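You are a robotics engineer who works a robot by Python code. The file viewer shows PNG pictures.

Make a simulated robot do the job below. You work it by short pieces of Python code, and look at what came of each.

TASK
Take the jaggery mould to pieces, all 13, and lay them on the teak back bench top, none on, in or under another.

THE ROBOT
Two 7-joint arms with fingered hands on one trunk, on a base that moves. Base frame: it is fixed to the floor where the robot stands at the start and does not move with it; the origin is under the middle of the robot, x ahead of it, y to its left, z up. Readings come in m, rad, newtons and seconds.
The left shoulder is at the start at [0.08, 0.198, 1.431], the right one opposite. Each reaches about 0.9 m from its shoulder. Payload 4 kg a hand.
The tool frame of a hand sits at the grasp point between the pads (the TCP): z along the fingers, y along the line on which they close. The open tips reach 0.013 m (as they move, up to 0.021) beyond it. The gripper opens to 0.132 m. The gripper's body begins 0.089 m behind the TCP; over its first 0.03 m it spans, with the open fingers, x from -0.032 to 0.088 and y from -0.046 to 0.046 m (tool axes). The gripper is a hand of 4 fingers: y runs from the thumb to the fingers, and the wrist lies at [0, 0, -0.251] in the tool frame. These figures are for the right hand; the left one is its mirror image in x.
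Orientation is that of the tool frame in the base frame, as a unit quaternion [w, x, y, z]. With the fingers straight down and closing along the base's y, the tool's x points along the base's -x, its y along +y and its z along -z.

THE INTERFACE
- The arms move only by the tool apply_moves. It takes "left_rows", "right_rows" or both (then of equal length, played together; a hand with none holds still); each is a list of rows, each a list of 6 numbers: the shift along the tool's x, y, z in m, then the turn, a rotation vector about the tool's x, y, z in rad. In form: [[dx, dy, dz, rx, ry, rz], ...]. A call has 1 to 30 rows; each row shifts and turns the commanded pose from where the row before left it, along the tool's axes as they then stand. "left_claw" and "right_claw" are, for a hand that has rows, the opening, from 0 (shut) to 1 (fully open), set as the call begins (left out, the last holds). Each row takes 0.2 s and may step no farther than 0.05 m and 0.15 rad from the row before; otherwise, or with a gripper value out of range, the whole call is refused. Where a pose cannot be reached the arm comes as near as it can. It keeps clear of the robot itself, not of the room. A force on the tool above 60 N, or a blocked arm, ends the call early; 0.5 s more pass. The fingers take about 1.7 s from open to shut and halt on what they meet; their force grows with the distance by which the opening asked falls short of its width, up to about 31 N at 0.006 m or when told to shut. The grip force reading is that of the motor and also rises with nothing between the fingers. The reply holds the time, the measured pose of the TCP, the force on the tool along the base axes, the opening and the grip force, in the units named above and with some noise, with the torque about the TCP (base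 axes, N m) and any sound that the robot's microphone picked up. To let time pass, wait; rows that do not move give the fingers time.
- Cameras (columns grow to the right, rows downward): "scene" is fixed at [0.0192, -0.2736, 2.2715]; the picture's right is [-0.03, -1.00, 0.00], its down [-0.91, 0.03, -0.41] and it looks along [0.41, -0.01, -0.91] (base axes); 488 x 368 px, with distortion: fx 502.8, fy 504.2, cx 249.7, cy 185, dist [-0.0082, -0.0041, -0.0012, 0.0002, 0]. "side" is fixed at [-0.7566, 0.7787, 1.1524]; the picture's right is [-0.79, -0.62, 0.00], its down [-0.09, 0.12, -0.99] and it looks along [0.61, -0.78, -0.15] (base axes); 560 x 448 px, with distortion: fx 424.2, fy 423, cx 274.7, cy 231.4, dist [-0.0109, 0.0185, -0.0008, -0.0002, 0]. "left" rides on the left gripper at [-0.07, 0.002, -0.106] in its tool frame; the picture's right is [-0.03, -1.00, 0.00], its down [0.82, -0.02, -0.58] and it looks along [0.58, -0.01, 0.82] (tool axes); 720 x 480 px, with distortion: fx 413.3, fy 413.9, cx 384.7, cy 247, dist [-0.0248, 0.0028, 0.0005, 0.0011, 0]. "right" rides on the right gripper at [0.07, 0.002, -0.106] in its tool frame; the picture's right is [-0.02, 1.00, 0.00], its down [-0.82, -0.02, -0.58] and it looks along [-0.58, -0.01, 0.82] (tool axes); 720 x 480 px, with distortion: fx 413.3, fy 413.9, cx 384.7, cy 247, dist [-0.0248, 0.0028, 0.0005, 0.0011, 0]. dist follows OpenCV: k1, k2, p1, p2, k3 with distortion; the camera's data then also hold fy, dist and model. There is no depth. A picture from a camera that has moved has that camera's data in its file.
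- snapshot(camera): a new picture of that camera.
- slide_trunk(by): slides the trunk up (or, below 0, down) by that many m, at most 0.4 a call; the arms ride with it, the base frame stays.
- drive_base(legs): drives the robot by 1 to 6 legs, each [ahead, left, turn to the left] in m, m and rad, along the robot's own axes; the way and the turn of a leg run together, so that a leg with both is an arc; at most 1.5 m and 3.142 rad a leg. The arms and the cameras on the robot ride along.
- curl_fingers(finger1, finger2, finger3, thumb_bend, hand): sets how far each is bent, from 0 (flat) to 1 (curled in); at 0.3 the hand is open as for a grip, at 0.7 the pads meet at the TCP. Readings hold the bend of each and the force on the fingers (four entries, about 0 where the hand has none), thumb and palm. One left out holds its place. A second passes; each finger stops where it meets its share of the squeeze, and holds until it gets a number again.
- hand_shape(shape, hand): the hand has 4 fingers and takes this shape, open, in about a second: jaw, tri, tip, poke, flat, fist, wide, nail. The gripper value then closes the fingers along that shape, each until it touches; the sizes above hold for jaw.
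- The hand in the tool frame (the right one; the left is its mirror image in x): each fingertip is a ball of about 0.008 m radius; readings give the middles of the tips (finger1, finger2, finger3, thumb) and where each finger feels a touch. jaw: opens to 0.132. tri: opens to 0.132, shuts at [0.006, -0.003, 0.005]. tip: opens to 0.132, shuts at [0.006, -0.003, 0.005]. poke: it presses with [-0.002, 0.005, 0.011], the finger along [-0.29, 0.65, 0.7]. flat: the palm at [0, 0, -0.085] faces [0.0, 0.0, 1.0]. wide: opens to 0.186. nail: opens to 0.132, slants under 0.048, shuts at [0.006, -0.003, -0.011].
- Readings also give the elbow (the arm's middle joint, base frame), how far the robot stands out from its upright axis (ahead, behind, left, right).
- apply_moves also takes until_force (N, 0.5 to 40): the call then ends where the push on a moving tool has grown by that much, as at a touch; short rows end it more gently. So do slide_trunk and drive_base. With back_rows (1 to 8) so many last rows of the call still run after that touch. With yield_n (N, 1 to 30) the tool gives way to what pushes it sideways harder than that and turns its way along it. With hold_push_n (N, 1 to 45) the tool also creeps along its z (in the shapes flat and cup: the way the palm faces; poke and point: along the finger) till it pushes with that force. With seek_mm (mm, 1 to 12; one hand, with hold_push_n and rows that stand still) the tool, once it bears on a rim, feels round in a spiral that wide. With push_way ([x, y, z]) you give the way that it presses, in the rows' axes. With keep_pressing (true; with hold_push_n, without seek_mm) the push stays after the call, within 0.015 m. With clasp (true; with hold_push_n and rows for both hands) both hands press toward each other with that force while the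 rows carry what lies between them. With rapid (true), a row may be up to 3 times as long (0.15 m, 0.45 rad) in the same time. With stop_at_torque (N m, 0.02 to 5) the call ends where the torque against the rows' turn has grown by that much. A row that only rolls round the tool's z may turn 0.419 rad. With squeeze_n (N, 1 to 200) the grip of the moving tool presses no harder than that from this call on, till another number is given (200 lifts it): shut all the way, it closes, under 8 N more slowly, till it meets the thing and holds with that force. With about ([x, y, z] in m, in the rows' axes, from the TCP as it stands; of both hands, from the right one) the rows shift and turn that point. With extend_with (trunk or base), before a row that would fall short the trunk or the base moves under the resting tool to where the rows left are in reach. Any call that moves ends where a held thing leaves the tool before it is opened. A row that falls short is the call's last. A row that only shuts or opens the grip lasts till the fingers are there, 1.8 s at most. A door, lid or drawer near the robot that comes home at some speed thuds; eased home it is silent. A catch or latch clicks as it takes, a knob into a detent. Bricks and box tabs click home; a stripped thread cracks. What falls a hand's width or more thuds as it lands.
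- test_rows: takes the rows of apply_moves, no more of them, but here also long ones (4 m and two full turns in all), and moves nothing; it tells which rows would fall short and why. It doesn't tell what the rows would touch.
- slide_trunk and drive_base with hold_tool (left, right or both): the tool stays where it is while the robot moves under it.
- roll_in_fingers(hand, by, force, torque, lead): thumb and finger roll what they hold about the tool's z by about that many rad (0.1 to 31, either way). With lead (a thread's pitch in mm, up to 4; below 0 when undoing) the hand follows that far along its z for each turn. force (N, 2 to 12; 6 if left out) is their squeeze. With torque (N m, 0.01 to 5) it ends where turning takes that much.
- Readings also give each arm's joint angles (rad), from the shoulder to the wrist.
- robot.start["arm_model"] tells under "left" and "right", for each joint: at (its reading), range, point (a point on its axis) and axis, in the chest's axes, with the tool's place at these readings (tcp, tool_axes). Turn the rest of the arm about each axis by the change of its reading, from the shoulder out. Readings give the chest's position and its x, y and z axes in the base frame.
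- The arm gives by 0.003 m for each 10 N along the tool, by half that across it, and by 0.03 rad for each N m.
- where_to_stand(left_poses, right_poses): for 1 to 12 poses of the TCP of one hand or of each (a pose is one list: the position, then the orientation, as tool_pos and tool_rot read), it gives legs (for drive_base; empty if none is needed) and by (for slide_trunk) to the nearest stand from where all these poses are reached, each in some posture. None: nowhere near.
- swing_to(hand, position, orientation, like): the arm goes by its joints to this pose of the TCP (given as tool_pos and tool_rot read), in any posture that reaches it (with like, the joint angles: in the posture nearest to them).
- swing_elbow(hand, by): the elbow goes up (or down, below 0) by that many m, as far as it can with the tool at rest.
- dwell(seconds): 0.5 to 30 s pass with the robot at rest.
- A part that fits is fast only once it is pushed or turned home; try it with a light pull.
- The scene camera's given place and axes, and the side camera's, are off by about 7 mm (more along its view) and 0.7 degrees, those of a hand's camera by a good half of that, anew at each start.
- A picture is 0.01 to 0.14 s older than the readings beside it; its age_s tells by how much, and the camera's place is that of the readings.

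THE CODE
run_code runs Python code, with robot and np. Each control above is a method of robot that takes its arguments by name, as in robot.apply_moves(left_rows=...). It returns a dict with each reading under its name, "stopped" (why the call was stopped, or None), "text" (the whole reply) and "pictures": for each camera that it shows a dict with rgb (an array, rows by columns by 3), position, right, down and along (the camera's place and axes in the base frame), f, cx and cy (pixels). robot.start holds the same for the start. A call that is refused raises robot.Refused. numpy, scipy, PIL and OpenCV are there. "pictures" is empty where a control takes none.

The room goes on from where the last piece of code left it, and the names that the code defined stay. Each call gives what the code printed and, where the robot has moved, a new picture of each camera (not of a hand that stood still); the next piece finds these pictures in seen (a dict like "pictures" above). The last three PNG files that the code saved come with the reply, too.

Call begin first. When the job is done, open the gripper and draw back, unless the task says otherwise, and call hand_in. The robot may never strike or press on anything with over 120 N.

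Request:
begin()

```text
The code runs in /workdir/runs/start0.
t: 0.0
left_tool_pos: [0.6308, 0.0702, 1.1291]
left_tool_rot: [0.0, 0.0, 1.0, -0.001]
left_contact_force: [0.4, -0.2, -1.1]
left_wrist_torque: [-0.02, -0.04, 0.0]
left_finger_gap: 0.1317
left_finger_force: 0.1
left_shape: jaw
left_bend: [0.3, 0.3, 0.3, 0.3]
left_finger forces: [0.1, 0.0, 0.0, 0.0, 0.0, 0.0]
left_fingertips: [[-0.017, 0.0734, 0.0052], [0.0187, 0.0738, 0.005], [0.0175, -0.0734, 0.0049], [-0.0178, -0.0737, 0.0053]]
left_joint angles: [-0.225, 0.628, 0.684, 0.691, 2.026, 2.663, -2.461]
left_elbow: [0.3416, 0.1363, 1.2867]
right_tool_pos: [0.371, -0.2723, 1.0204]
right_tool_rot: [0.0, 0.0, 1.0, 0.0]
right_contact_force: [0.4, 0.7, -0.3]
right_wrist_torque: [0.0, -0.01, -0.01]
right_finger_gap: 0.1317
right_finger_force: 0.0
right_shape: jaw
right_bend: [0.3, 0.3, 0.3, 0.3]
right_finger forces: [0.0, 0.0, 0.0, 0.0, 0.1, 0.1]
right_fingertips: [[0.0181, 0.0747, 0.0045], [-0.0181, 0.074, 0.0041], [-0.018, -0.0746, 0.0048], [0.0178, -0.0738, 0.0052]]
right_joint angles: [0.25, -0.724, 1.255, 1.473, 1.124, -2.672, -0.696]
right_elbow: [0.0852, -0.2018, 1.1799]
trunk travel left (down, up): [-0.84, 0.0]
robot x, y, heading: [-0.001, -0.0006, -0.0]
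stands out: [0.726, 0.275, 0.278, 0.355]
chest position: [0.0037, -0.0, 1.4292]
chest axes: [[1.0, 0.0, -0.0023], [0.0, 1.0, 0.0005], [0.0023, -0.0005, 1.0]]
at 0 s; pictures: scene, right, left, side
```

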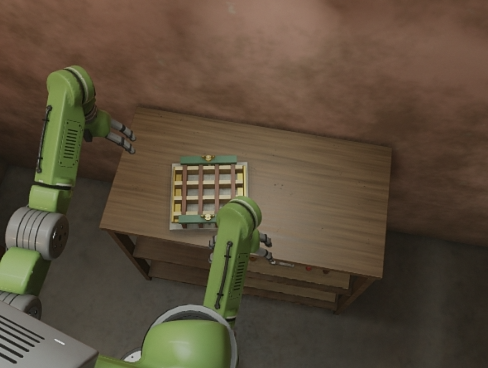

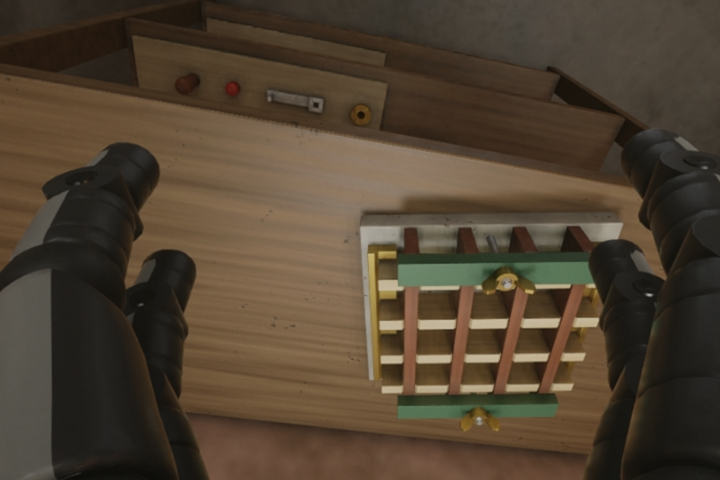

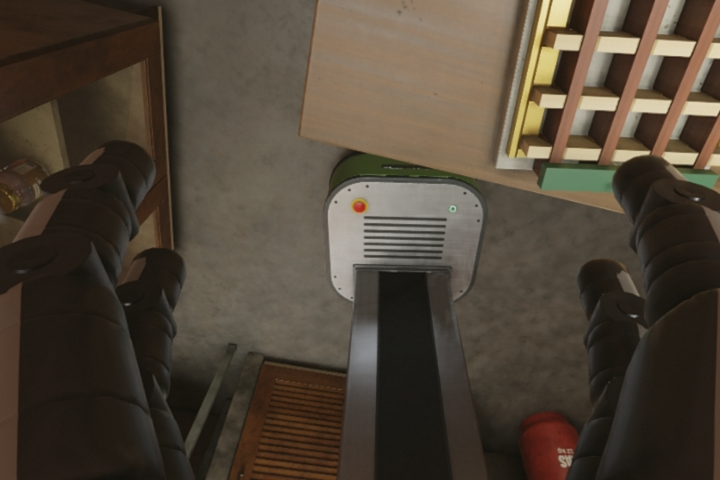

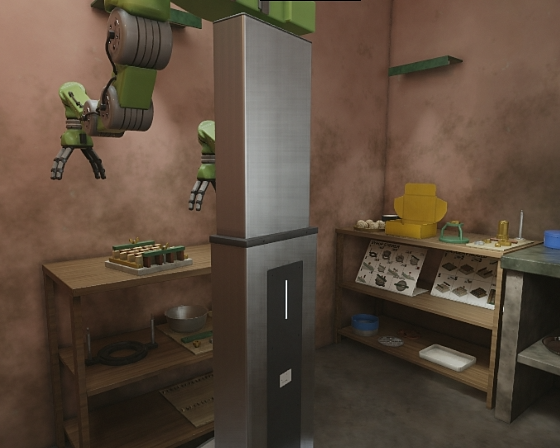

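```python
import numpy as np, cv2
from PIL import Image
print(robot.start.keys())
P=robot.start['pictures']
for k,v in P.items():
    print(k,{a:(b if a!='rgb' else b.shape) for a,b in v.items()})
def crop(p,box,s,name):
    im=Image.fromarray(p['rgb']).crop(box)
    im=im.resize((int(im.width*s),int(im.height*s)),Image.BICUBIC); im.save(name)
crop(P['right'],(340,190,660,450),3.5,'a.png')
crop(P['scene'],(90,90,400,320),3.5,'b.png')
crop(P['side'],(30,200,230,330),5,'c.png')
print(robot.start['arm_model'])
```

```text
dict_keys(['stopped', 'text', 't', 'left_tool_pos', 'left_tool_rot', 'left_contact_force', 'left_wrist_torque', 'left_finger_gap', 'left_finger_force', 'left_shape', 'left_bend', 'left_finger forces', 'left_fingertips', 'left_joint angles', 'left_elbow', 'right_tool_pos', 'right_tool_rot', 'right_contact_force', 'right_wrist_torque', 'right_finger_gap', 'right_finger_force', 'right_shape', 'right_bend', 'right_finger forces', 'right_fingertips', 'right_joint angles', 'right_elbow', 'trunk travel left (down, up)', 'robot x, y, heading', 'stands out', 'chest position', 'chest axes', 'pictures', 'arm_model'])
scene {'position': array([ 0.0192, -0.2736,  2.2715]), 'right': array([-0.0326, -0.9995,  0.    ]), 'down': array([-0.9125,  0.0297, -0.408 ]), 'along': array([ 0.4078, -0.0133, -0.913 ]), 'f': 502.8, 'cx': 249.7, 'cy': 185.0, 'fy': 504.2, 'dist': array([-0.0082, -0.0041, -0.0012,  0.0002,  0.    ]), 'model': 'radial', 'age_s': 0.045, 'rgb': (368, 488, 3)}
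right {'position': array([ 0.3021, -0.2701,  1.1259]), 'right': array([2.490e-02, 9.997e-01, 7.000e-04]), 'down': array([ 0.8164, -0.0207,  0.577 ]), 'along': array([ 0.5768, -0.0138, -0.8167]), 'f': 413.3, 'cx': 384.7, 'cy': 247.0, 'fy': 413.9, 'dist': array([-0.0248,  0.0028,  0.0005,  0.0011,  0.    ]), 'model': 'radial', 'age_s': 0.023, 'rgb': (480, 720, 3)}
left {'position': array([0.7003, 0.0743, 1.2365]), 'right': array([ 0.0264, -0.9997,  0.0012]), 'down': array([-0.8166, -0.0209,  0.5768]), 'along': array([-0.5766, -0.0162, -0.8169]), 'f': 413.3, 'cx': 384.7, 'cy': 247.0, 'fy': 413.9, 'dist': array([-0.0248,  0.0028,  0.0005,  0.0011,  0.    ]), 'model': 'radial', 'age_s': 0.014, 'rgb': (480, 720, 3)}
side {'position': array([-0.7566,  0.7787,  1.1524]), 'right': array([-0.7855, -0.6188,  0.    ]), 'down': array([-0.0913,  0.1159, -0.989 ]), 'along': array([ 0.612 , -0.7769, -0.1476]), 'f': 424.2, 'cx': 274.7, 'cy': 231.4, 'fy': 423.0, 'dist': array([-0.0109,  0.0185, -0.0008, -0.0002,  0.    ]), 'model': 'radial', 'age_s': 0.02, 'rgb': (448, 560, 3)}
{'left': {'at': [-0.22515, 0.62797, 0.68365, 0.69063, 2.02598, 2.66267, -2.46126], 'range': [[-1.8675, 1.8675], [-1.15192, 2.16421], [-0.45379, 1.65806], [0.03491, 2.56563], [-2.86234, 2.86234], [-2.86234, 2.86234], [-3.00197, 3.00197]], 'point': [[0.0765, 0.1983, 0.1003], [0.0767, 0.1983, 0.0002], [0.1732, 0.1762, -0.1355], [0.3405, 0.1379, -0.1433], [0.4416, 0.1147, -0.1349], [0.6251, 0.0727, -0.0477], [0.6255, 0.0726, -0.1177]], 'axis': [[-0.0023, 0.0005, 1.0], [-0.2232, -0.9748, 0.0], [-0.2232, -0.9748, 0.0], [-0.2232, -0.9748, 0.0], [-0.8845, 0.2025, -0.4204], [-0.6761, 0.5453, 0.4955], [-0.0052, 0.0022, 1.0]], 'slides': [False, False, False, False, False, False, False], 'tcp': [0.6264, 0.0722, -0.299], 'tool_axes':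 [[-1.0, -0.0008, -0.0052], [-0.0008, 1.0, -0.0022], [0.0052, -0.0022, -1.0]]}, 'right': {'at': [0.25028, -0.72361, 1.25524, 1.47358, 1.12486, -2.67262, -0.69639], 'range': [[-1.8675, 1.8675], [-1.15192, 2.16421], [-0.45379, 1.65806], [0.03491, 2.56563], [-2.86234, 2.86234], [-2.86234, 2.86234], [-3.00197, 3.00197]], 'point': [[0.0765, -0.1967, 0.1005], [0.0767, -0.1968, 0.0004], [-0.0307, -0.1693, -0.1257], [0.0821, -0.1981, -0.2519], [0.1826, -0.2238, -0.2433], [0.3648, -0.2704, -0.1555], [0.3651, -0.2705, -0.2255]], 'axis': [[0.0023, -0.0005, -1.0], [-0.2476, -0.9689, -0.0001], [-0.2476, -0.9689, -0.0001], [-0.2476, -0.9689, -0.0001], [0.8779, -0.2244, 0.423], [0.6668, -0.5559, -0.4964], [0.0045, -0.0015, -1.0]], 'slides': [False, False, False, False, False, False, False], 'tcp': [0.3659, -0.2707, -0.4069], 'tool_axes': [[-1.0, -0.0004, -0.0045], [-0.0004, 1.0, -0.0015], [0.0045, -0.0015, -1.0]]}}
at 0 s; pictures: a.png, b.png, c.png
```

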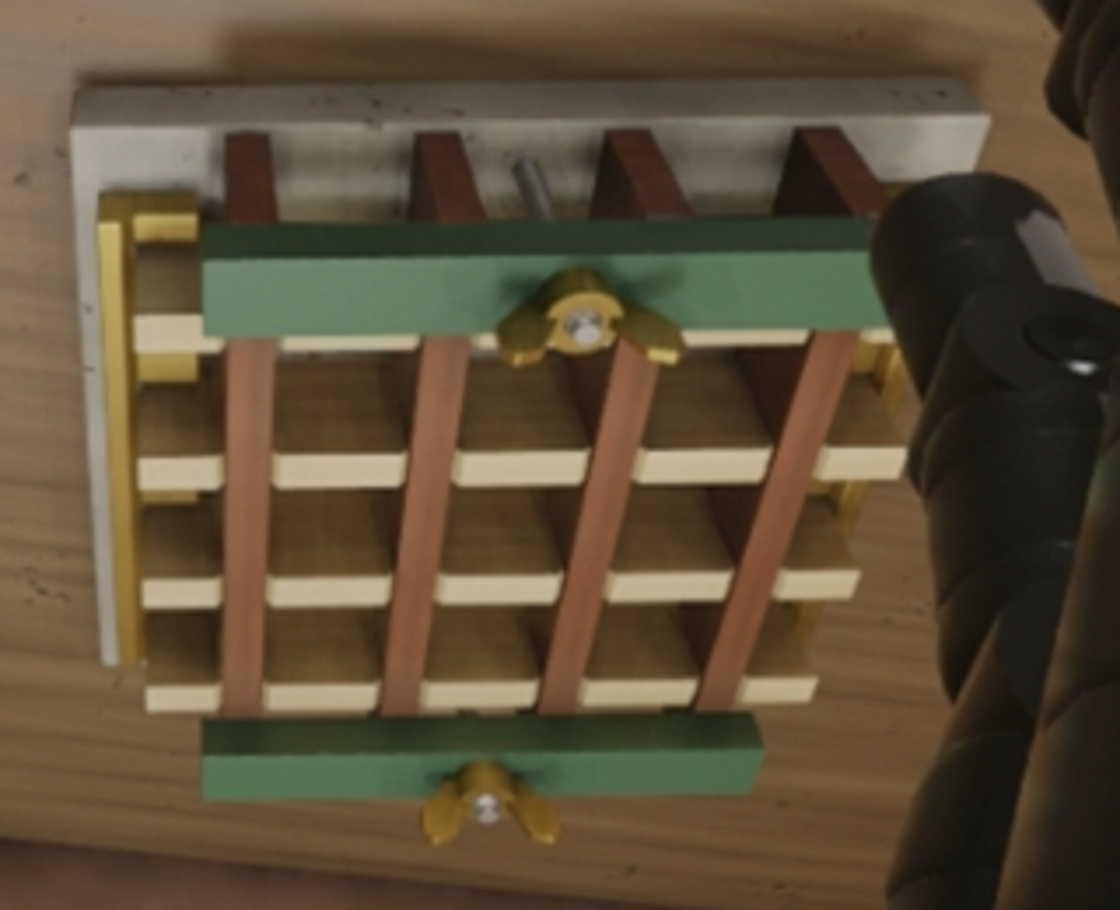

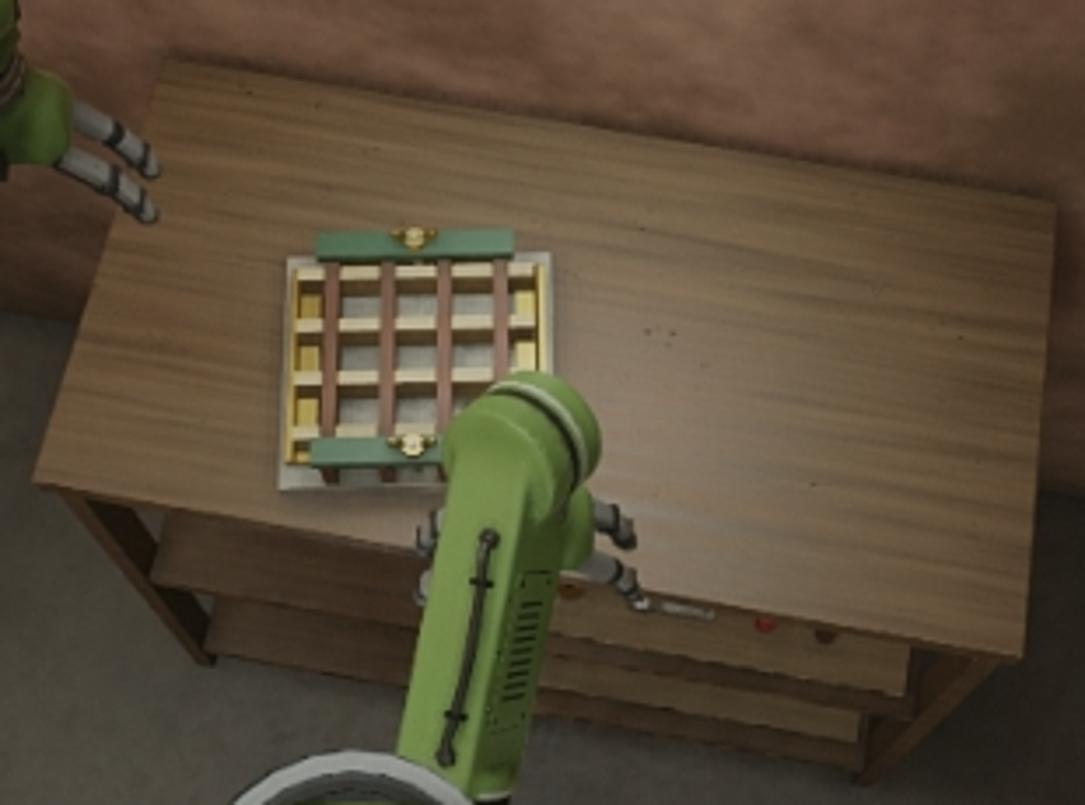

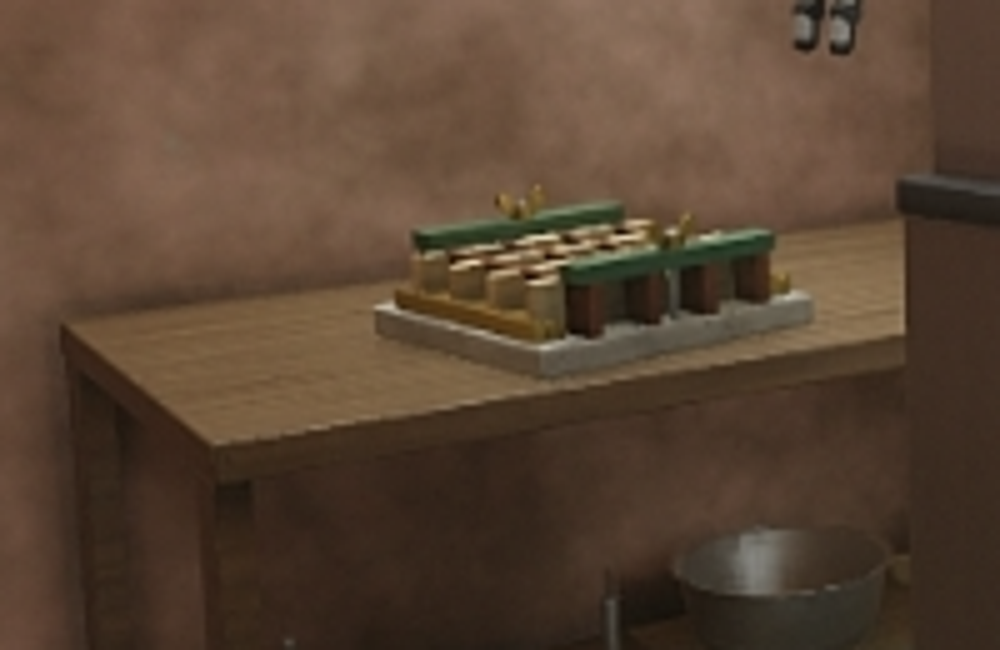

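```python
from scipy.spatial.transform import Rotation as Rot
np.set_printoptions(precision=4,suppress=True,linewidth=160)
def Kof(p): return np.array([[p['f'],0,p['cx']],[0,p['fy'],p['cy']],[0,0,1]])
def Rcam(p):
    M=np.array([p['right'],p['down'],p['along']]).T
    u,s,vt=np.linalg.svd(M); return u@vt
def ray(p,uv):
    n=cv2.undistortPoints(np.array([[uv]],float),Kof(p),np.array(p['dist'],float))[0,0]
    d=Rcam(p)@np.array([n[0],n[1],1]); return np.array(p['position'],float),d/np.linalg.norm(d)
def proj(p,X):
    X=np.atleast_2d(np.array(X,float)); Xc=(X-p['position'])@Rcam(p)
    uv,_=cv2.projectPoints(Xc,np.zeros(3),np.zeros(3),Kof(p),np.array(p['dist'],float)); return uv[:,0]
def onz(p,uv,z):
    o,d=ray(p,uv); return o+d*(z-o[2])/d[2]
def tri(obs):
    A=np.zeros((3,3));b=np.zeros(3)
    for p,uv in obs:
        o,d=ray(p,uv); M=np.eye(3)-np.outer(d,d); A+=M;b+=M@o
    X=np.linalg.solve(A,b)
    return X,[float(np.linalg.norm(proj(p,X)[0]-uv)) for p,uv in obs]
S0=P
R=lambda x,y:(340+x/3.5,190+y/3.5)
Sx=lambda x,y:(90+x/3.5,90+y/3.5)
D=lambda x,y:(30+x/5,200+y/5)
print('near stud',tri([(P['right'],R(585,326)),(P['scene'],Sx(412,443)),(P['side'],D(672,232))]))
print('far stud',tri([(P['right'],R(487,808)),(P['scene'],Sx(414,237)),(P['side'],D(520,203))]))
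print('base near left top',tri([(P['right'],R(990,116)),(P['scene'],Sx(279,487)),(P['side'],D(541,347)),(P['left'],(497,165))]))
print('bench near left',tri([(P['scene'],Sx(34,482)),(P['side'],D(215,447)),(P['left'],(299,134))]))
print('bench far left',tri([(P['scene'],Sx(166,57)),(P['side'],D(60,324))]))
for q in [(34,482),(166,57),(1056,205),(1022,657)]:
    print(onz(P['scene'],Sx(*q),0.80))
```

```text
near stud (array([ 0.5328, -0.175 ,  0.8663]), [7.984236245277727, 5.728482107126716, 3.6859581733524402])
far stud (array([ 0.7305, -0.177 ,  0.867 ]), [5.049256285920938, 4.915757678362522, 3.5514238285605164])
base near left top (array([ 0.5161, -0.054 ,  0.8066]), [8.783335731262493, 6.057181700159442, 2.707663231437586, 3.7517145434549506])
bench near left (array([0.5398, 0.1674, 0.7844]), [4.912046730744233, 3.9840282724114138, 5.185980756106321])
bench far left (array([0.9868, 0.0734, 0.7806]), [4.500759148389417, 4.249318871108921])
[0.5472 0.1732 0.8   ]
[0.9851 0.0821 0.8   ]
[ 0.7927 -0.7697  0.8   ]
[ 0.3633 -0.6773  0.8   ]
at 0 s; pictures: none, as the robot has not moved
```

```python
ST={'r':robot.start}
def Q2R(q): return Rot.from_quat([q[1],q[2],q[3],q[0]]).as_matrix()
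def R2Q(M):
    q=Rot.from_matrix(M).as_quat(); return [float(q[3]),float(q[0]),float(q[1]),float(q[2])]
def upd(r): ST['r']=r; return r
def pose(h='right',r=None):
    r=r or ST['r']; return np.array(r[h+'_tool_pos'],float),Q2R(r[h+'_tool_rot'])
RD=np.diag([-1.,1,-1])
def Rz(a): return Rot.from_rotvec([0,0,a]).as_matrix()
def Ry(a): return Rot.from_rotvec([0,a,0]).as_matrix()
def Rx(a): return Rot.from_rotvec([a,0,0]).as_matrix()
def down(yaw=0,pitch=0,roll=0): return Rz(yaw)@Ry(pitch)@Rx(roll)@RD
def mkrows(p0,R0,p1,R1,step=0.03,astep=0.12,nmin=1):
    rv=Rot.from_matrix(R0.T@R1).as_rotvec(); d=np.array(p1)-p0
    n=max(nmin,int(np.ceil(np.linalg.norm(d)/step-1e-9)),int(np.ceil(np.linalg.norm(rv)/astep-1e-9)))
    rows=[];Rc=R0.copy();dR=Rot.from_rotvec(rv/n).as_matrix()
    for i in range(n):
        rows.append([float(x) for x in list(Rc.T@(d/n))+list(rv/n)]); Rc=Rc@dR
    return rows
def show(r=None,h='right'):
    r=r or ST['r']; p,M=pose(h,r)
    e=Rot.from_matrix(M@RD.T).as_euler('ZYX')
    print(f"t={r['t']} {h} p={p} ypr={e} F={r[h+'_contact_force']} T={r[h+'_wrist_torque']} gap={r[h+'_finger_gap']} gf={r[h+'_finger_force']} stop={r['stopped']}")
    for l in r['text'].split('\n'):
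        if any(w in l.lower() for w in ['sound','heard','click','thud','short','touch']): print('   >>',l)
def mv(p1,R1=None,h='right',step=0.03,astep=0.12,claw=None,v=True,**kw):
    p0,R0=pose(h); R1=R0 if R1 is None else R1
    rows=mkrows(p0,R0,np.array(p1,float),R1,step,astep)
    for i in range(0,len(rows),30):
        a={h+'_rows':rows[i:i+30]}
        if claw is not None: a[h+'_claw']=claw
        r=upd(robot.apply_moves(**a,**kw))
        if r['stopped']: break
    if v: show(r,h)
    return r
def test(p1,R1,h='right'):
    p0,R0=pose(h); rows=mkrows(p0,R0,np.array(p1,float),R1,0.05,0.15)[:30]
    return robot.test_rows(**{h+'_rows':rows})['text']
V={}
def snap(name,cam='right',save=True):
    r=robot.snapshot(camera=cam); p=r['pictures'][cam]
    if 'right_tool_pos' in r: ST['r']=r
    if cam in('left','right'):
        p['tp'],p['tR']=pose(cam)
    p['cam']=cam
    V[name]=p
    if save: Image.fromarray(p['rgb']).save(name+'.png')
    return p
p=dict(S0['right']);p['tp'],p['tR']=pose('right',robot.start);p['cam']='right';V['v0']=p
print(test([0.5,-0.2,1.02],down()))
r=mv([0.50,-0.2,1.02],down())
print(r['text'])
r=robot.snapshot(camera='right'); print(r.keys()); print(r['text'])
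```

```text
every row is in reach
right fingertips at the last pose, as now bent (base frame): [[0.48, -0.125, 1.017], [0.516, -0.125, 1.017], [0.516, -0.273, 1.017], [0.48, -0.273, 1.017]]
t=2.2 right p=[ 0.4993 -0.1998  1.0218] ypr=[0.    0.002 0.   ] F=[-0.4, 0.0, -0.4] T=[0.02, -0.05, 0.01] gap=0.1317 gf=0.0 stop=None
t: 2.2
left_tool_pos: [0.6313, 0.07, 1.129]
left_tool_rot: [0.0, 0.0, 1.0, 0.0]
left_contact_force: [-0.1, 0.4, 0.4]
left_wrist_torque: [0.0, -0.01, -0.05]
left_finger_gap: 0.1317
left_finger_force: 0.1
left_shape: jaw
left_bend: [0.3, 0.3, 0.3, 0.3]
left_finger forces: [0.0, 0.0, 0.0, 0.0, 0.0, 0.0]
left_fingertips: [[-0.017, 0.0734, 0.0052], [0.0187, 0.0738, 0.005], [0.0175, -0.0734, 0.0049], [-0.0178, -0.0737, 0.0053]]
left_joint angles: [-0.227, 0.625, 0.679, 0.695, 2.028, 2.66, -2.457]
left_elbow: [0.345, 0.1417, 1.2849]
right_tool_pos: [0.4993, -0.1998, 1.0218]
right_tool_rot: [-0.001, 0.0, 1.0, 0.0]
right_contact_force: [-0.4, 0.0, -0.4]
right_wrist_torque: [0.02, -0.05, 0.01]
right_finger_gap: 0.1317
right_finger_force: 0.0
right_shape: jaw
right_bend: [0.3, 0.3, 0.3, 0.3]
right_finger forces: [0.0, 0.0, 0.0, 0.0, 0.1, 0.1]
right_fingertips: [[0.0181, 0.0747, 0.0045], [-0.0181, 0.074, 0.0041], [-0.018, -0.0746, 0.0048], [0.0178, -0.0738, 0.0052]]
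right_joint angles: [0.005, -0.258, 1.227, 0.948, 0.962, -2.47, -0.614]
right_elbow: [0.1952, -0.1963, 1.2055]
right joints allow a turn about the tool's z of: [3.84, -2.618]
trunk travel left (down, up): [-0.84, 0.0]
robot x, y, heading: [-0.001, -0.0006, -0.0]
stands out: [0.727, 0.275, 0.279, 0.283]
chest position: [0.0054, -0.0004, 1.4331]
chest axes: [[1.0, 0.0, -0.0032], [0.0, 1.0, 0.0004], [0.0032, -0.0004, 1.0]]
dict_keys(['stopped', 'text', 'taken', 'pictures'])
taken
at 2 s; pictures: scene, right, side
```

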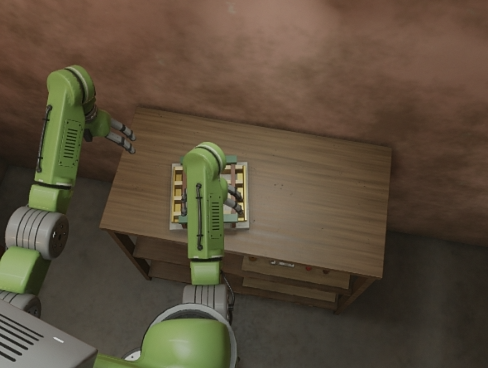

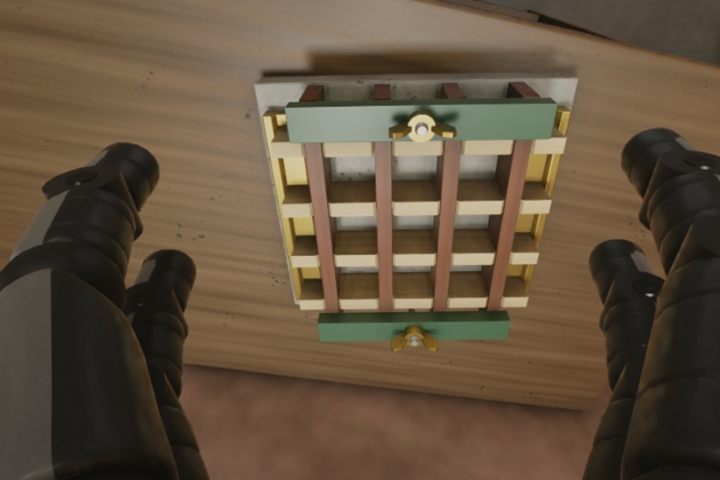

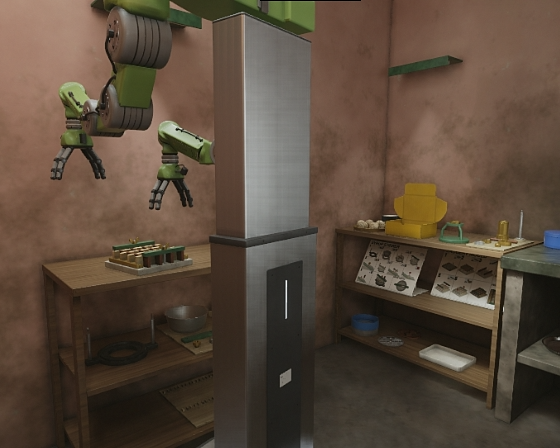

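```python
def snap(name,cam='right',save=True):
    r=robot.snapshot(camera=cam); p=dict(r['pictures'][cam])
    if cam in('left','right'):
        # tool pose from the camera's nominal place
        p['tp'],p['tR']=pose(cam)
    p['cam']=cam
    V[name]=p
    if save: Image.fromarray(p['rgb']).save(name+'.png')
    return p
snap('v1',save=False)
mv([0.45,0.36,1.2],down(),h='left')
mv([0.5,-0.2,1.12],down())
r=upd(robot.slide_trunk(by=-0.1)); show(); show(h='left')
print(test([0.63,-0.30,1.0],down(np.pi/2)))
print(test([0.63,-0.05,1.0],down(-np.pi/2)))
mv([0.63,-0.30,1.0],down(np.pi/2)); upd(robot.dwell(seconds=0.5)); snap('v2')
print(ST['r']['right_joint angles'])
mv([0.57,-0.18,1.0],down(0)); upd(robot.dwell(seconds=0.5)); snap('v3')
mv([0.63,-0.06,1.0],down(-np.pi/2)); upd(robot.dwell(seconds=0.5)); snap('v4')
print(ST['r']['right_joint angles'])
```

```text
t=4.4 left p=[0.5263 0.2429 1.1681] ypr=[ 0.     0.    -0.002] F=[-1.0, -0.7, -0.3] T=[0.01, -0.02, -0.02] gap=0.1317 gf=0.1 stop=None
   >> left hand out of reach, approached as far as the arm can: row 8 (row 8: joint 3, 6 at its end (1 is at the shoulder); short by 0.028 m and 0.0 rad)
t=5.6 right p=[ 0.4986 -0.1982  1.1204] ypr=[0. 0. 0.] F=[0.1, -1.3, 0.1] T=[0.02, 0.0, 0.02] gap=0.1317 gf=0.0 stop=None
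t=7.3 right p=[ 0.5001 -0.1989  1.0212] ypr=[0. 0. 0.] F=[-0.1, -0.6, -0.5] T=[0.01, 0.04, -0.01] gap=0.1317 gf=0.1 stop=None
t=7.3 left p=[0.5274 0.2432 1.0696] ypr=[ 0.002  0.    -0.002] F=[0.5, 0.2, -0.3] T=[-0.02, 0.01, 0.0] gap=0.1317 gf=0.0 stop=None
every row is in reach
right fingertips at the last pose, as now bent (base frame): [[0.555, -0.318, 0.995], [0.555, -0.282, 0.995], [0.703, -0.282, 0.996], [0.703, -0.318, 0.996]]
every row is in reach
right fingertips at the last pose, as now bent (base frame): [[0.703, -0.032, 0.995], [0.703, -0.068, 0.995], [0.555, -0.068, 0.995], [0.555, -0.032, 0.995]]
t=10.5 right p=[ 0.6295 -0.3005  0.9985] ypr=[ 1.5722  0.     -0.0028] F=[0.3, -0.2, 0.2] T=[0.02, 0.0, 0.01] gap=0.1317 gf=0.1 stop=None
[0.187, 0.539, 0.712, 0.702, 1.018, -2.541, -2.311]
t=14.1 right p=[ 0.5689 -0.1791  1.0015] ypr=[-0.     0.002 -0.002] F=[-0.3, -0.5, 1.0] T=[0.01, 0.01, 0.01] gap=0.1317 gf=0.1 stop=None
t=18.4 right p=[ 0.6292 -0.0598  1.0004] ypr=[-1.5736 -0.0028  0.0028] F=[-0.4, 0.0, 0.2] T=[-0.01, -0.02, -0.03] gap=0.1317 gf=0.0 stop=None
[-0.248, 0.559, 1.023, 0.216, 0.801, -2.25, 1.058]
at 19 s; pictures: scene, right, left, side, v2.png, v3.png, v4.png
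```

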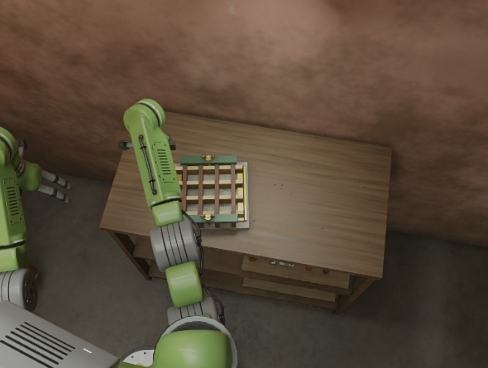

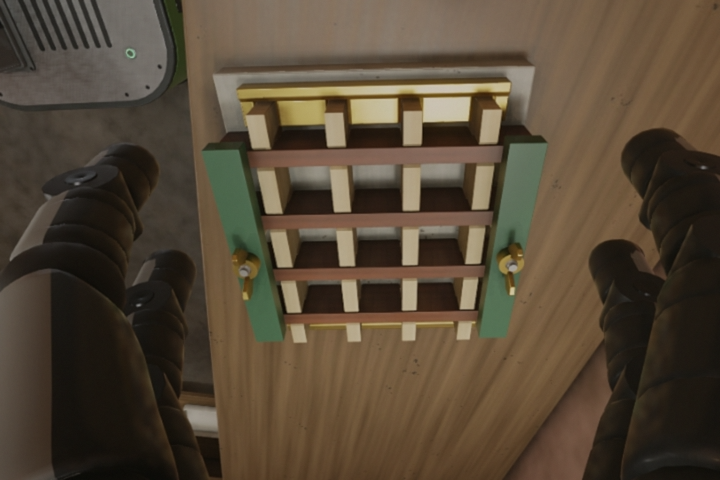

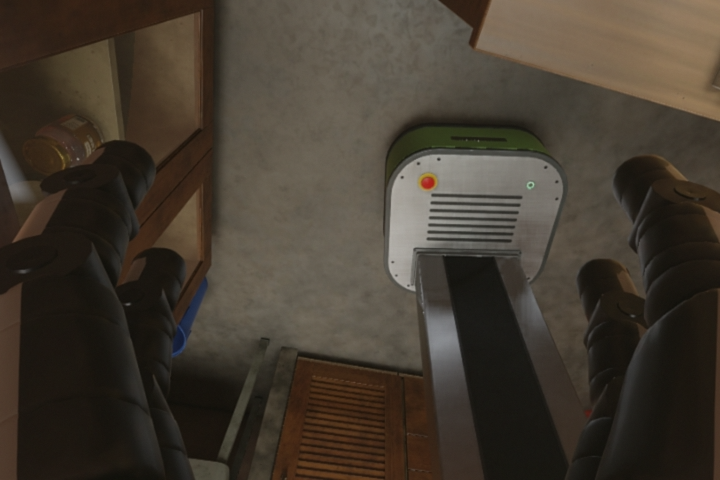

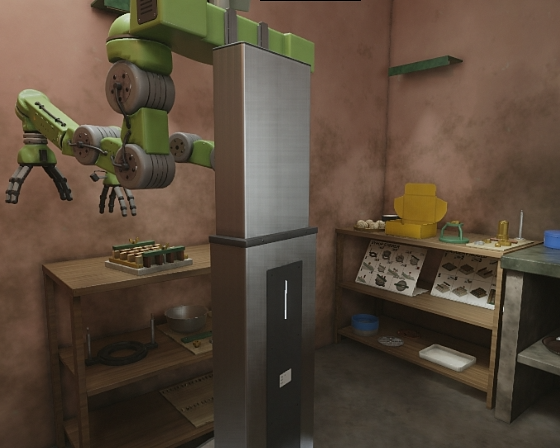

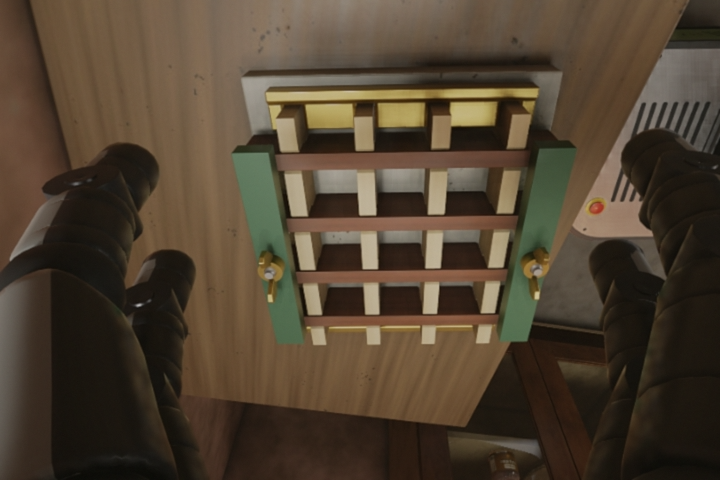

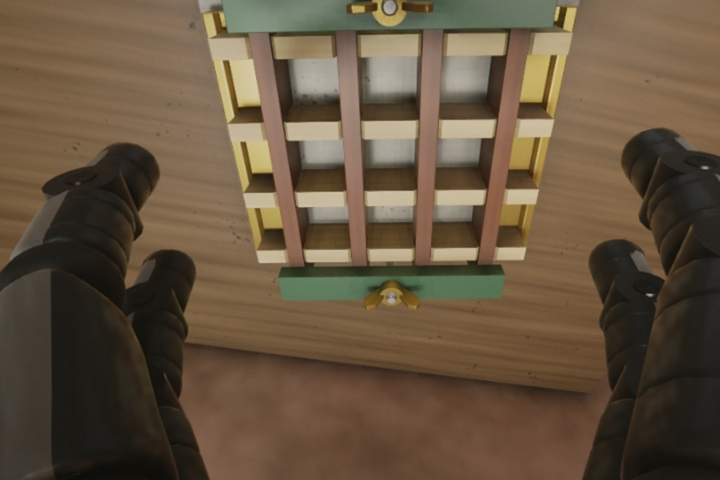

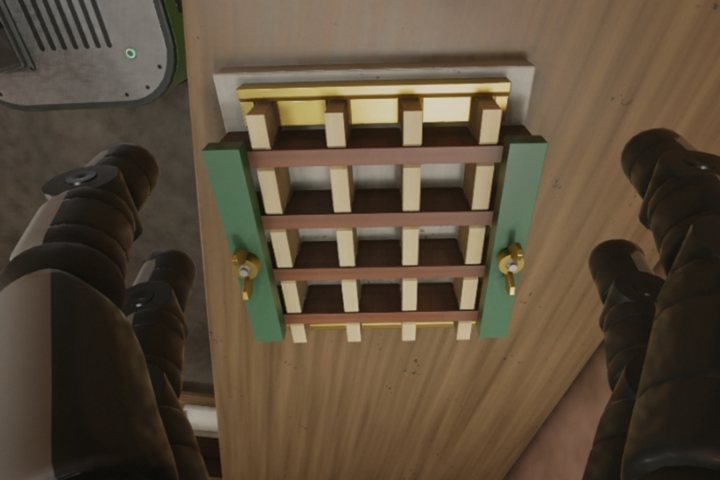

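```python
from PIL import ImageDraw
def zoom(p,box,s,name,pts=None,segs=None,grid=20):
    if isinstance(p,str): p=V[p]
    im=Image.fromarray(p['rgb']).crop(box)
    im=im.resize((int(im.width*s),int(im.height*s)),Image.BICUBIC); d=ImageDraw.Draw(im)
    f=lambda u,v:((u-box[0]+0.5)*s,(v-box[1]+0.5)*s)
    if grid:
        for u in range((box[0]//grid+1)*grid,box[2],grid):
            x,_=f(u,0); d.line([(x,0),(x,8)],fill='yellow'); d.text((x+2,8),str(u),fill='yellow')
        for v in range((box[1]//grid+1)*grid,box[3],grid):
            _,y=f(0,v); d.line([(0,y),(8,y)],fill='yellow'); d.text((10,y-5),str(v),fill='yellow')
    for q in (pts if pts is not None else []):
        x,y=f(*q); d.line([(x-4,y),(x+4,y)],fill='cyan'); d.line([(x,y-4),(x,y+4)],fill='cyan')
    for a,b in (segs or []): d.line([f(*a),f(*b)],fill='cyan')
    im.save(name)
zoom('v1',(240,60,600,360),3,'a.png')
zoom('v2',(220,60,590,360),3,'b.png')
zoom('v4',(190,50,560,350),3,'c.png')
```

```text
at 19 s; pictures: a.png, b.png, c.png
```

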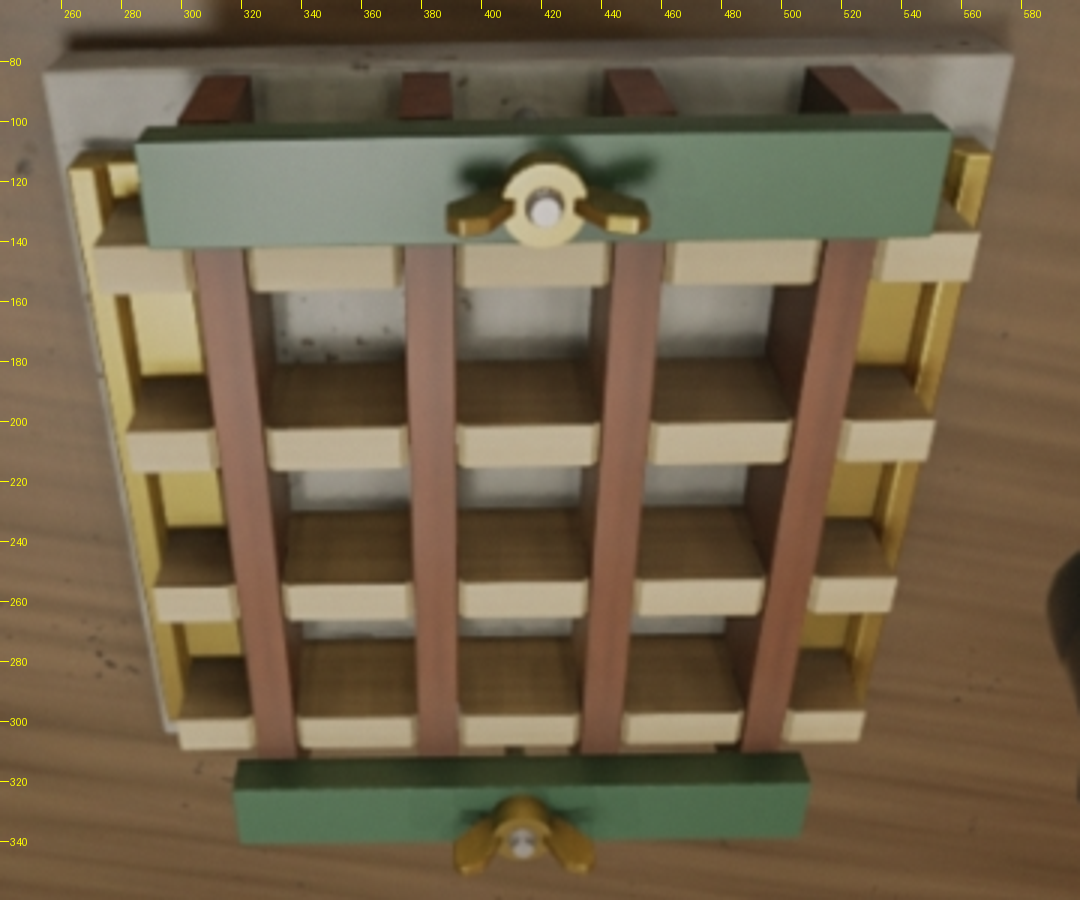

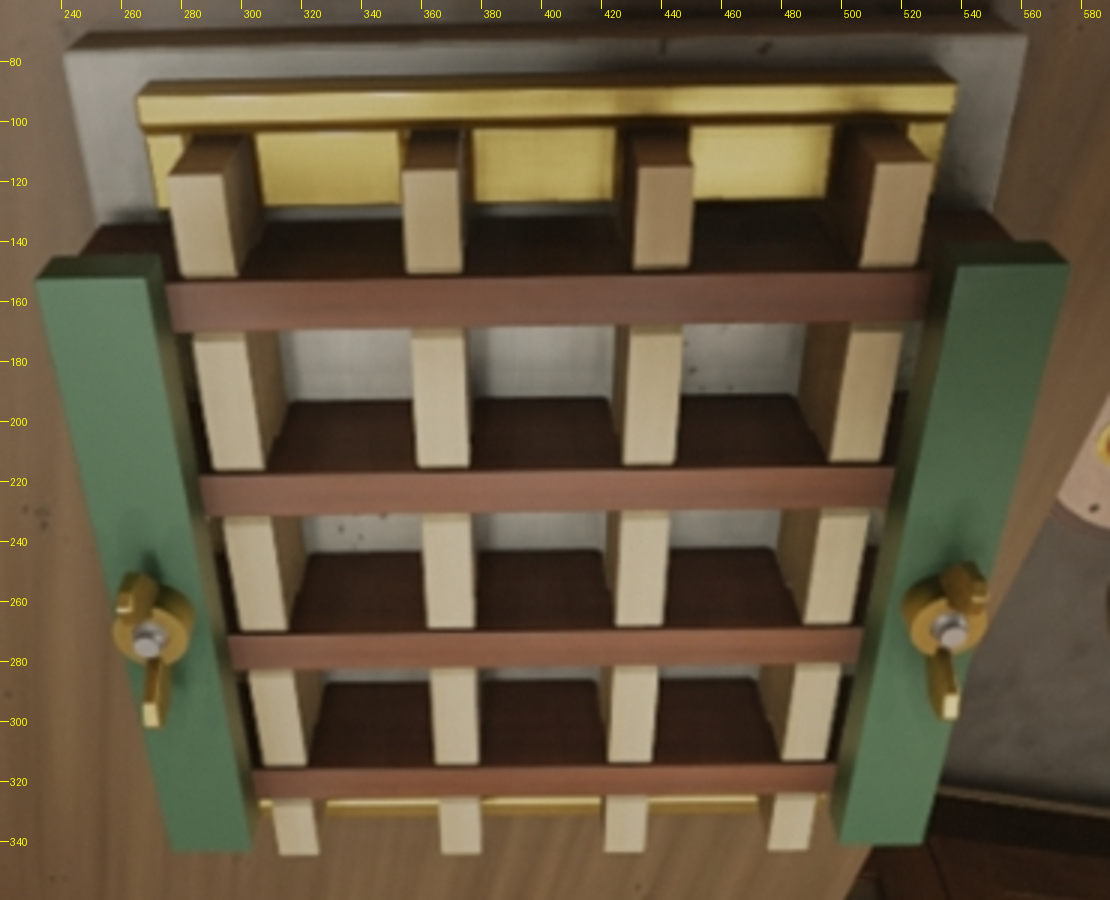

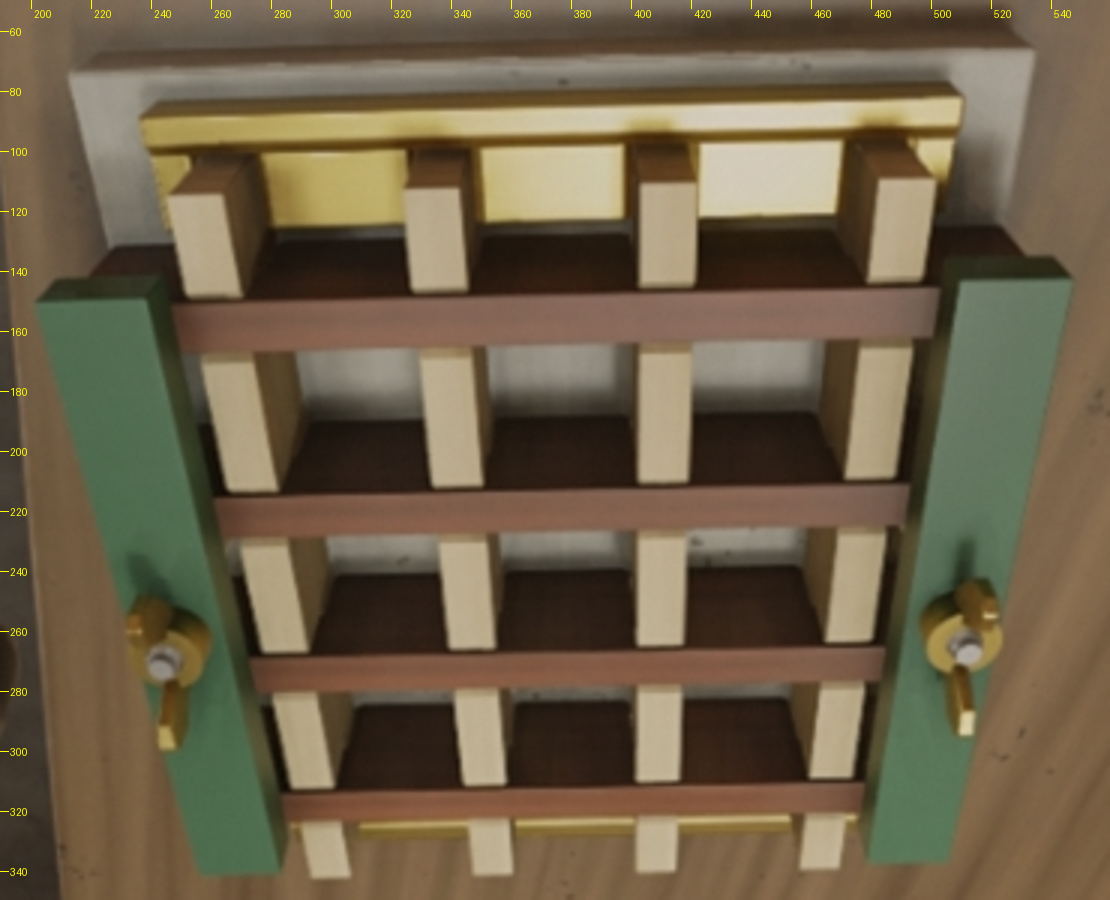

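```python
from scipy.optimize import least_squares
def zz(box,s): return lambda x,y:(box[0]+x/s-0.5,box[1]+y/s-0.5)
raw={'v1':((240,60),3,dict(Nnr=(136,143),Nnl=(951,130),Nfr=(149,248),Nfl=(934,236),Fnr=(234,791),Fnl=(810,783),Ffr=(241,843),Ffl=(802,835),sN=(545,211),sF=(522,850),Bnr=(43,72),Bnl=(1013,55))),
'v2':((220,60),3,dict(Ffr=(36,279),Fnr=(148,277),Ffl=(172,852),Fnl=(250,851),Nfr=(957,265),Nnr=(1069,263),Nfl=(842,845),Nnl=(922,844),sF=(146,646),sN=(953,635),Bfr=(64,52),Bnr=(1027,35))),
'v4':((190,50),3,dict(Nnl=(36,301),Nfl=(149,299),Nnr=(200,875),Nfr=(280,874),Fnl=(960,281),Ffl=(1073,279),Fnr=(869,864),Ffr=(948,862),sN=(161,667),sF=(968,651),Bnl=(69,74),Bfl=(1035,48))),
'v0':((340,190),3.5,dict(Nnr=(203,260),Nfr=(204,336),Fnr=(202,755),Ffr=(203,800),Fnl=(763,746),Ffl=(754,791),sN=(585,328),sF=(487,810),Bnr=(70,128),Bnl=(990,116)))}
OBS=[(v,k,zz(b,s)(*q)) for v,(b,s,d) in raw.items() for k,q in d.items() if k not in('Bfr','Bfl')]
def corr(p,c):
    q=dict(p); M=Rcam(p); M2=M@Rot.from_rotvec(c[3:6]).as_matrix()
    q['position']=np.array(p['position'])+M@c[:3]; q['right'],q['down'],q['along']=M2.T; return q
def bundle(OBS):
    names=sorted({k for _,k,_ in OBS}); views=sorted({v for v,_,_ in OBS})
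    X0=np.array([tri([(V[v],uv) for v,k,uv in OBS if k==n])[0] for n in names])
    def res(x):
        c=x[:6]; e=x[6:6+6*len(views)].reshape(-1,6); X=x[6+6*len(views):].reshape(-1,3)
        C={v:corr(V[v],c+e[i]) for i,v in enumerate(views)}
        r=[(proj(C[v],X[names.index(k)])[0]-uv)/0.4 for v,k,uv in OBS]
        return np.concatenate(r+[c[:3]/0.004,c[3:]/0.007,(e[:,:3]/0.0005).ravel(),(e[:,3:]/0.0015).ravel()])
    s=least_squares(res,np.concatenate([np.zeros(6+6*len(views)),X0.ravel()]),x_scale=0.001)
    cov=np.linalg.inv(s.jac.T@s.jac); sd=np.sqrt(np.diag(cov))
    X=s.x[6+6*len(views):].reshape(-1,3)
    print('rms px',np.sqrt(np.mean(s.fun[:2*len(OBS)]**2))*0.4,'c',s.x[:6],'sd',sd[:6],'sdX',sd[-3:])
    print(s.x[6:6+6*len(views)].reshape(-1,6))
    return s.x[:6],dict(zip(names,X))
CC,PT=bundle(OBS)
for k,x in PT.items(): print(k,x)
```

```text
rms px 0.3606241320661961 c [-0.0028  0.0055  0.0038  0.0067  0.0039 -0.0011] sd [0.001  0.0025 0.0033 0.0014 0.0027 0.0036] sdX [0.0006 0.0005 0.0042]
[[ 0.0001  0.0002 -0.0006 -0.0018  0.0002  0.0004]
 [ 0.     -0.      0.0006  0.0003  0.0002 -0.0003]
 [-0.     -0.0004  0.0004  0.0018 -0.0001  0.0004]
 [-0.0001  0.0003 -0.0004  0.0001 -0.0001 -0.0006]]
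Bnl [ 0.5098 -0.059   0.8066]
Bnr [ 0.5086 -0.2994  0.806 ]
Ffl [ 0.7278 -0.093   0.86  ]
Ffr [ 0.7269 -0.2673  0.8598]
Fnl [ 0.705  -0.0935  0.8595]
Fnr [ 0.7037 -0.2671  0.8598]
Nfl [ 0.5357 -0.0921  0.8602]
Nfr [ 0.5348 -0.2662  0.8599]
Nnl [ 0.5123 -0.0923  0.86  ]
Nnr [ 0.5115 -0.266   0.8598]
sF [ 0.7162 -0.1803  0.873 ]
sN [ 0.5235 -0.1792  0.8733]
at 19 s; pictures: none, as the robot has not moved
```

```python
C=lambda v:corr(V[v],CC)
z1=zz((240,60),3);z2=zz((220,60),3);z4=zz((190,50),3)
def T(name,*o):
    X,e=tri([(C(v),uv) for v,uv in o]); print(name,X,np.round(e,1)); return X
# cream slat ends, right side (-y)
T('c1 right far',('v1',z1(104,293)),('v2',z2(874,163)),('v4',z4(350,877)))
T('c2 right near',('v1',z1(126,433)),('v2',z2(694,166)),('v4',z4(472,875)))
T('c2 right far',('v1',z1(132,472)),('v2',z2(636,167)),('v4',z4(513,874)))
T('c3 right near',('v1',z1(153,589)),('v2',z2(460,170)),('v4',z4(636,873)))
T('c3 right far',('v1',z1(159,622)),('v2',z2(402,171)),('v4',z4(676,871)))
T('c4 right near',('v1',z1(178,722)),('v2',z2(224,174)),('v4',z4(800,869)))
T('c4 right far',('v1',z1(182,750)),('v2',z2(168,175)),('v4',z4(839,868)))
T('c1 left far',('v1',z1(970,281)),('v2',z2(769,850)),('v4',z4(224,193)))
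T('c2 left near',('v1',z1(935,420)),('v2',z2(645,851)),('v4',z4(404,188)))
T('c4 left far',('v1',z1(860,740)),('v2',z2(280,855)),('v4',z4(936,178)))
T('wingN right',('v1',z1(458,228)),('v2',z2(979,590)),('v4',z4(168,738)))
T('wingN left',('v1',z1(636,224)),('v2',z2(951,706)),('v4',z4(133,628)))
T('wingF right',('v1',z1(464,868)),('v2',z2(124,601)),('v4',z4(966,723)))
T('wingF left',('v1',z1(586,866)),('v2',z2(151,714)),('v4',z4(991,608)))
for q in [(165,285),(170,333),(200,476),(205,517),(229,636),(233,670),(253,769),(256,799)]: print('red',onz(C('v2'),z2(*q),0.849))
for q in [(202,77),(250,76)]: print('red foot',onz(C('v1'),z1(*q),0.806))
print('base thick', onz(C('v1'),z1(62,55),0.79),onz(C('v1'),z1(62,55),0.785))
for q in [(68,168),(96,168),(110,165)]: print('yel',onz(C('v1'),z1(*q),0.82))
mv([0.57,-0.18,1.0],down(0))
mv([0.46,-0.18,0.93],down(0)); upd(robot.dwell(seconds=0.5)); snap('v5',save=False)
zoom('v5',(280,60,520,240),4.5,'a.png')
```

```text
c1 right far [ 0.5508 -0.2826  0.846 ] [0.3 0.3 0.1]
c2 right near [ 0.5885 -0.283   0.8464] [0.6 0.6 0.5]
c2 right far [ 0.6006 -0.2832  0.8461] [0.9 0.9 0.3]
c3 right near [ 0.6379 -0.2834  0.8468] [0.7 0.5 0.4]
c3 right far [ 0.65   -0.2834  0.8463] [0.8 0.7 0.4]
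c4 right near [ 0.6877 -0.2835  0.8465] [0.6 0.5 0.4]
c4 right far [ 0.6995 -0.2838  0.8464] [0.8 0.7 0.5]
c1 left far [ 0.552  -0.0748  0.8469] [0.2 0.5 0.7]
c2 left near [ 0.5896 -0.0751  0.8467] [0.5 0.5 0.6]
c4 left far [ 0.7005 -0.0756  0.8469] [0.2 0.3 0.2]
wingN right [ 0.5235 -0.1966  0.8801] [2.3 1.1 1.6]
wingN left [ 0.5233 -0.1616  0.881 ] [1.2 0.9 0.5]
wingF right [ 0.7169 -0.1974  0.8797] [1.  0.6 1.1]
wingF left [ 0.717  -0.1624  0.8797] [0.4 0.2 0.5]
red [ 0.7034 -0.2601  0.849 ]
red [ 0.7042 -0.2487  0.849 ]
red [ 0.7033 -0.2114  0.849 ]
red [ 0.7039 -0.1996  0.849 ]
red [ 0.7034 -0.1623  0.849 ]
red [ 0.704  -0.1506  0.849 ]
red [ 0.7035 -0.1138  0.849 ]
red [ 0.7043 -0.1017  0.849 ]
red foot [ 0.5107 -0.26    0.806 ]
red foot [ 0.5108 -0.248   0.806 ]
base thick [ 0.508  -0.2987  0.79  ] [ 0.509  -0.3001  0.785 ]
yel [ 0.5282 -0.2935  0.82  ]
yel [ 0.5284 -0.2865  0.82  ]
yel [ 0.5278 -0.2829  0.82  ]
t=22.4 right p=[ 0.5719 -0.1818  0.9985] ypr=[0.004 0.    0.   ] F=[0.3, 0.1, 0.0] T=[0.01, 0.0, -0.01] gap=0.1317 gf=0.1 stop=None
t=24.4 right p=[ 0.4585 -0.1782  0.9314] ypr=[-0.006  0.002 -0.   ] F=[-0.7, 0.2, 0.3] T=[-0.01, -0.02, -0.01] gap=0.1317 gf=0.0 stop=None
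at 25 s; pictures: scene, right, side, a.png
```

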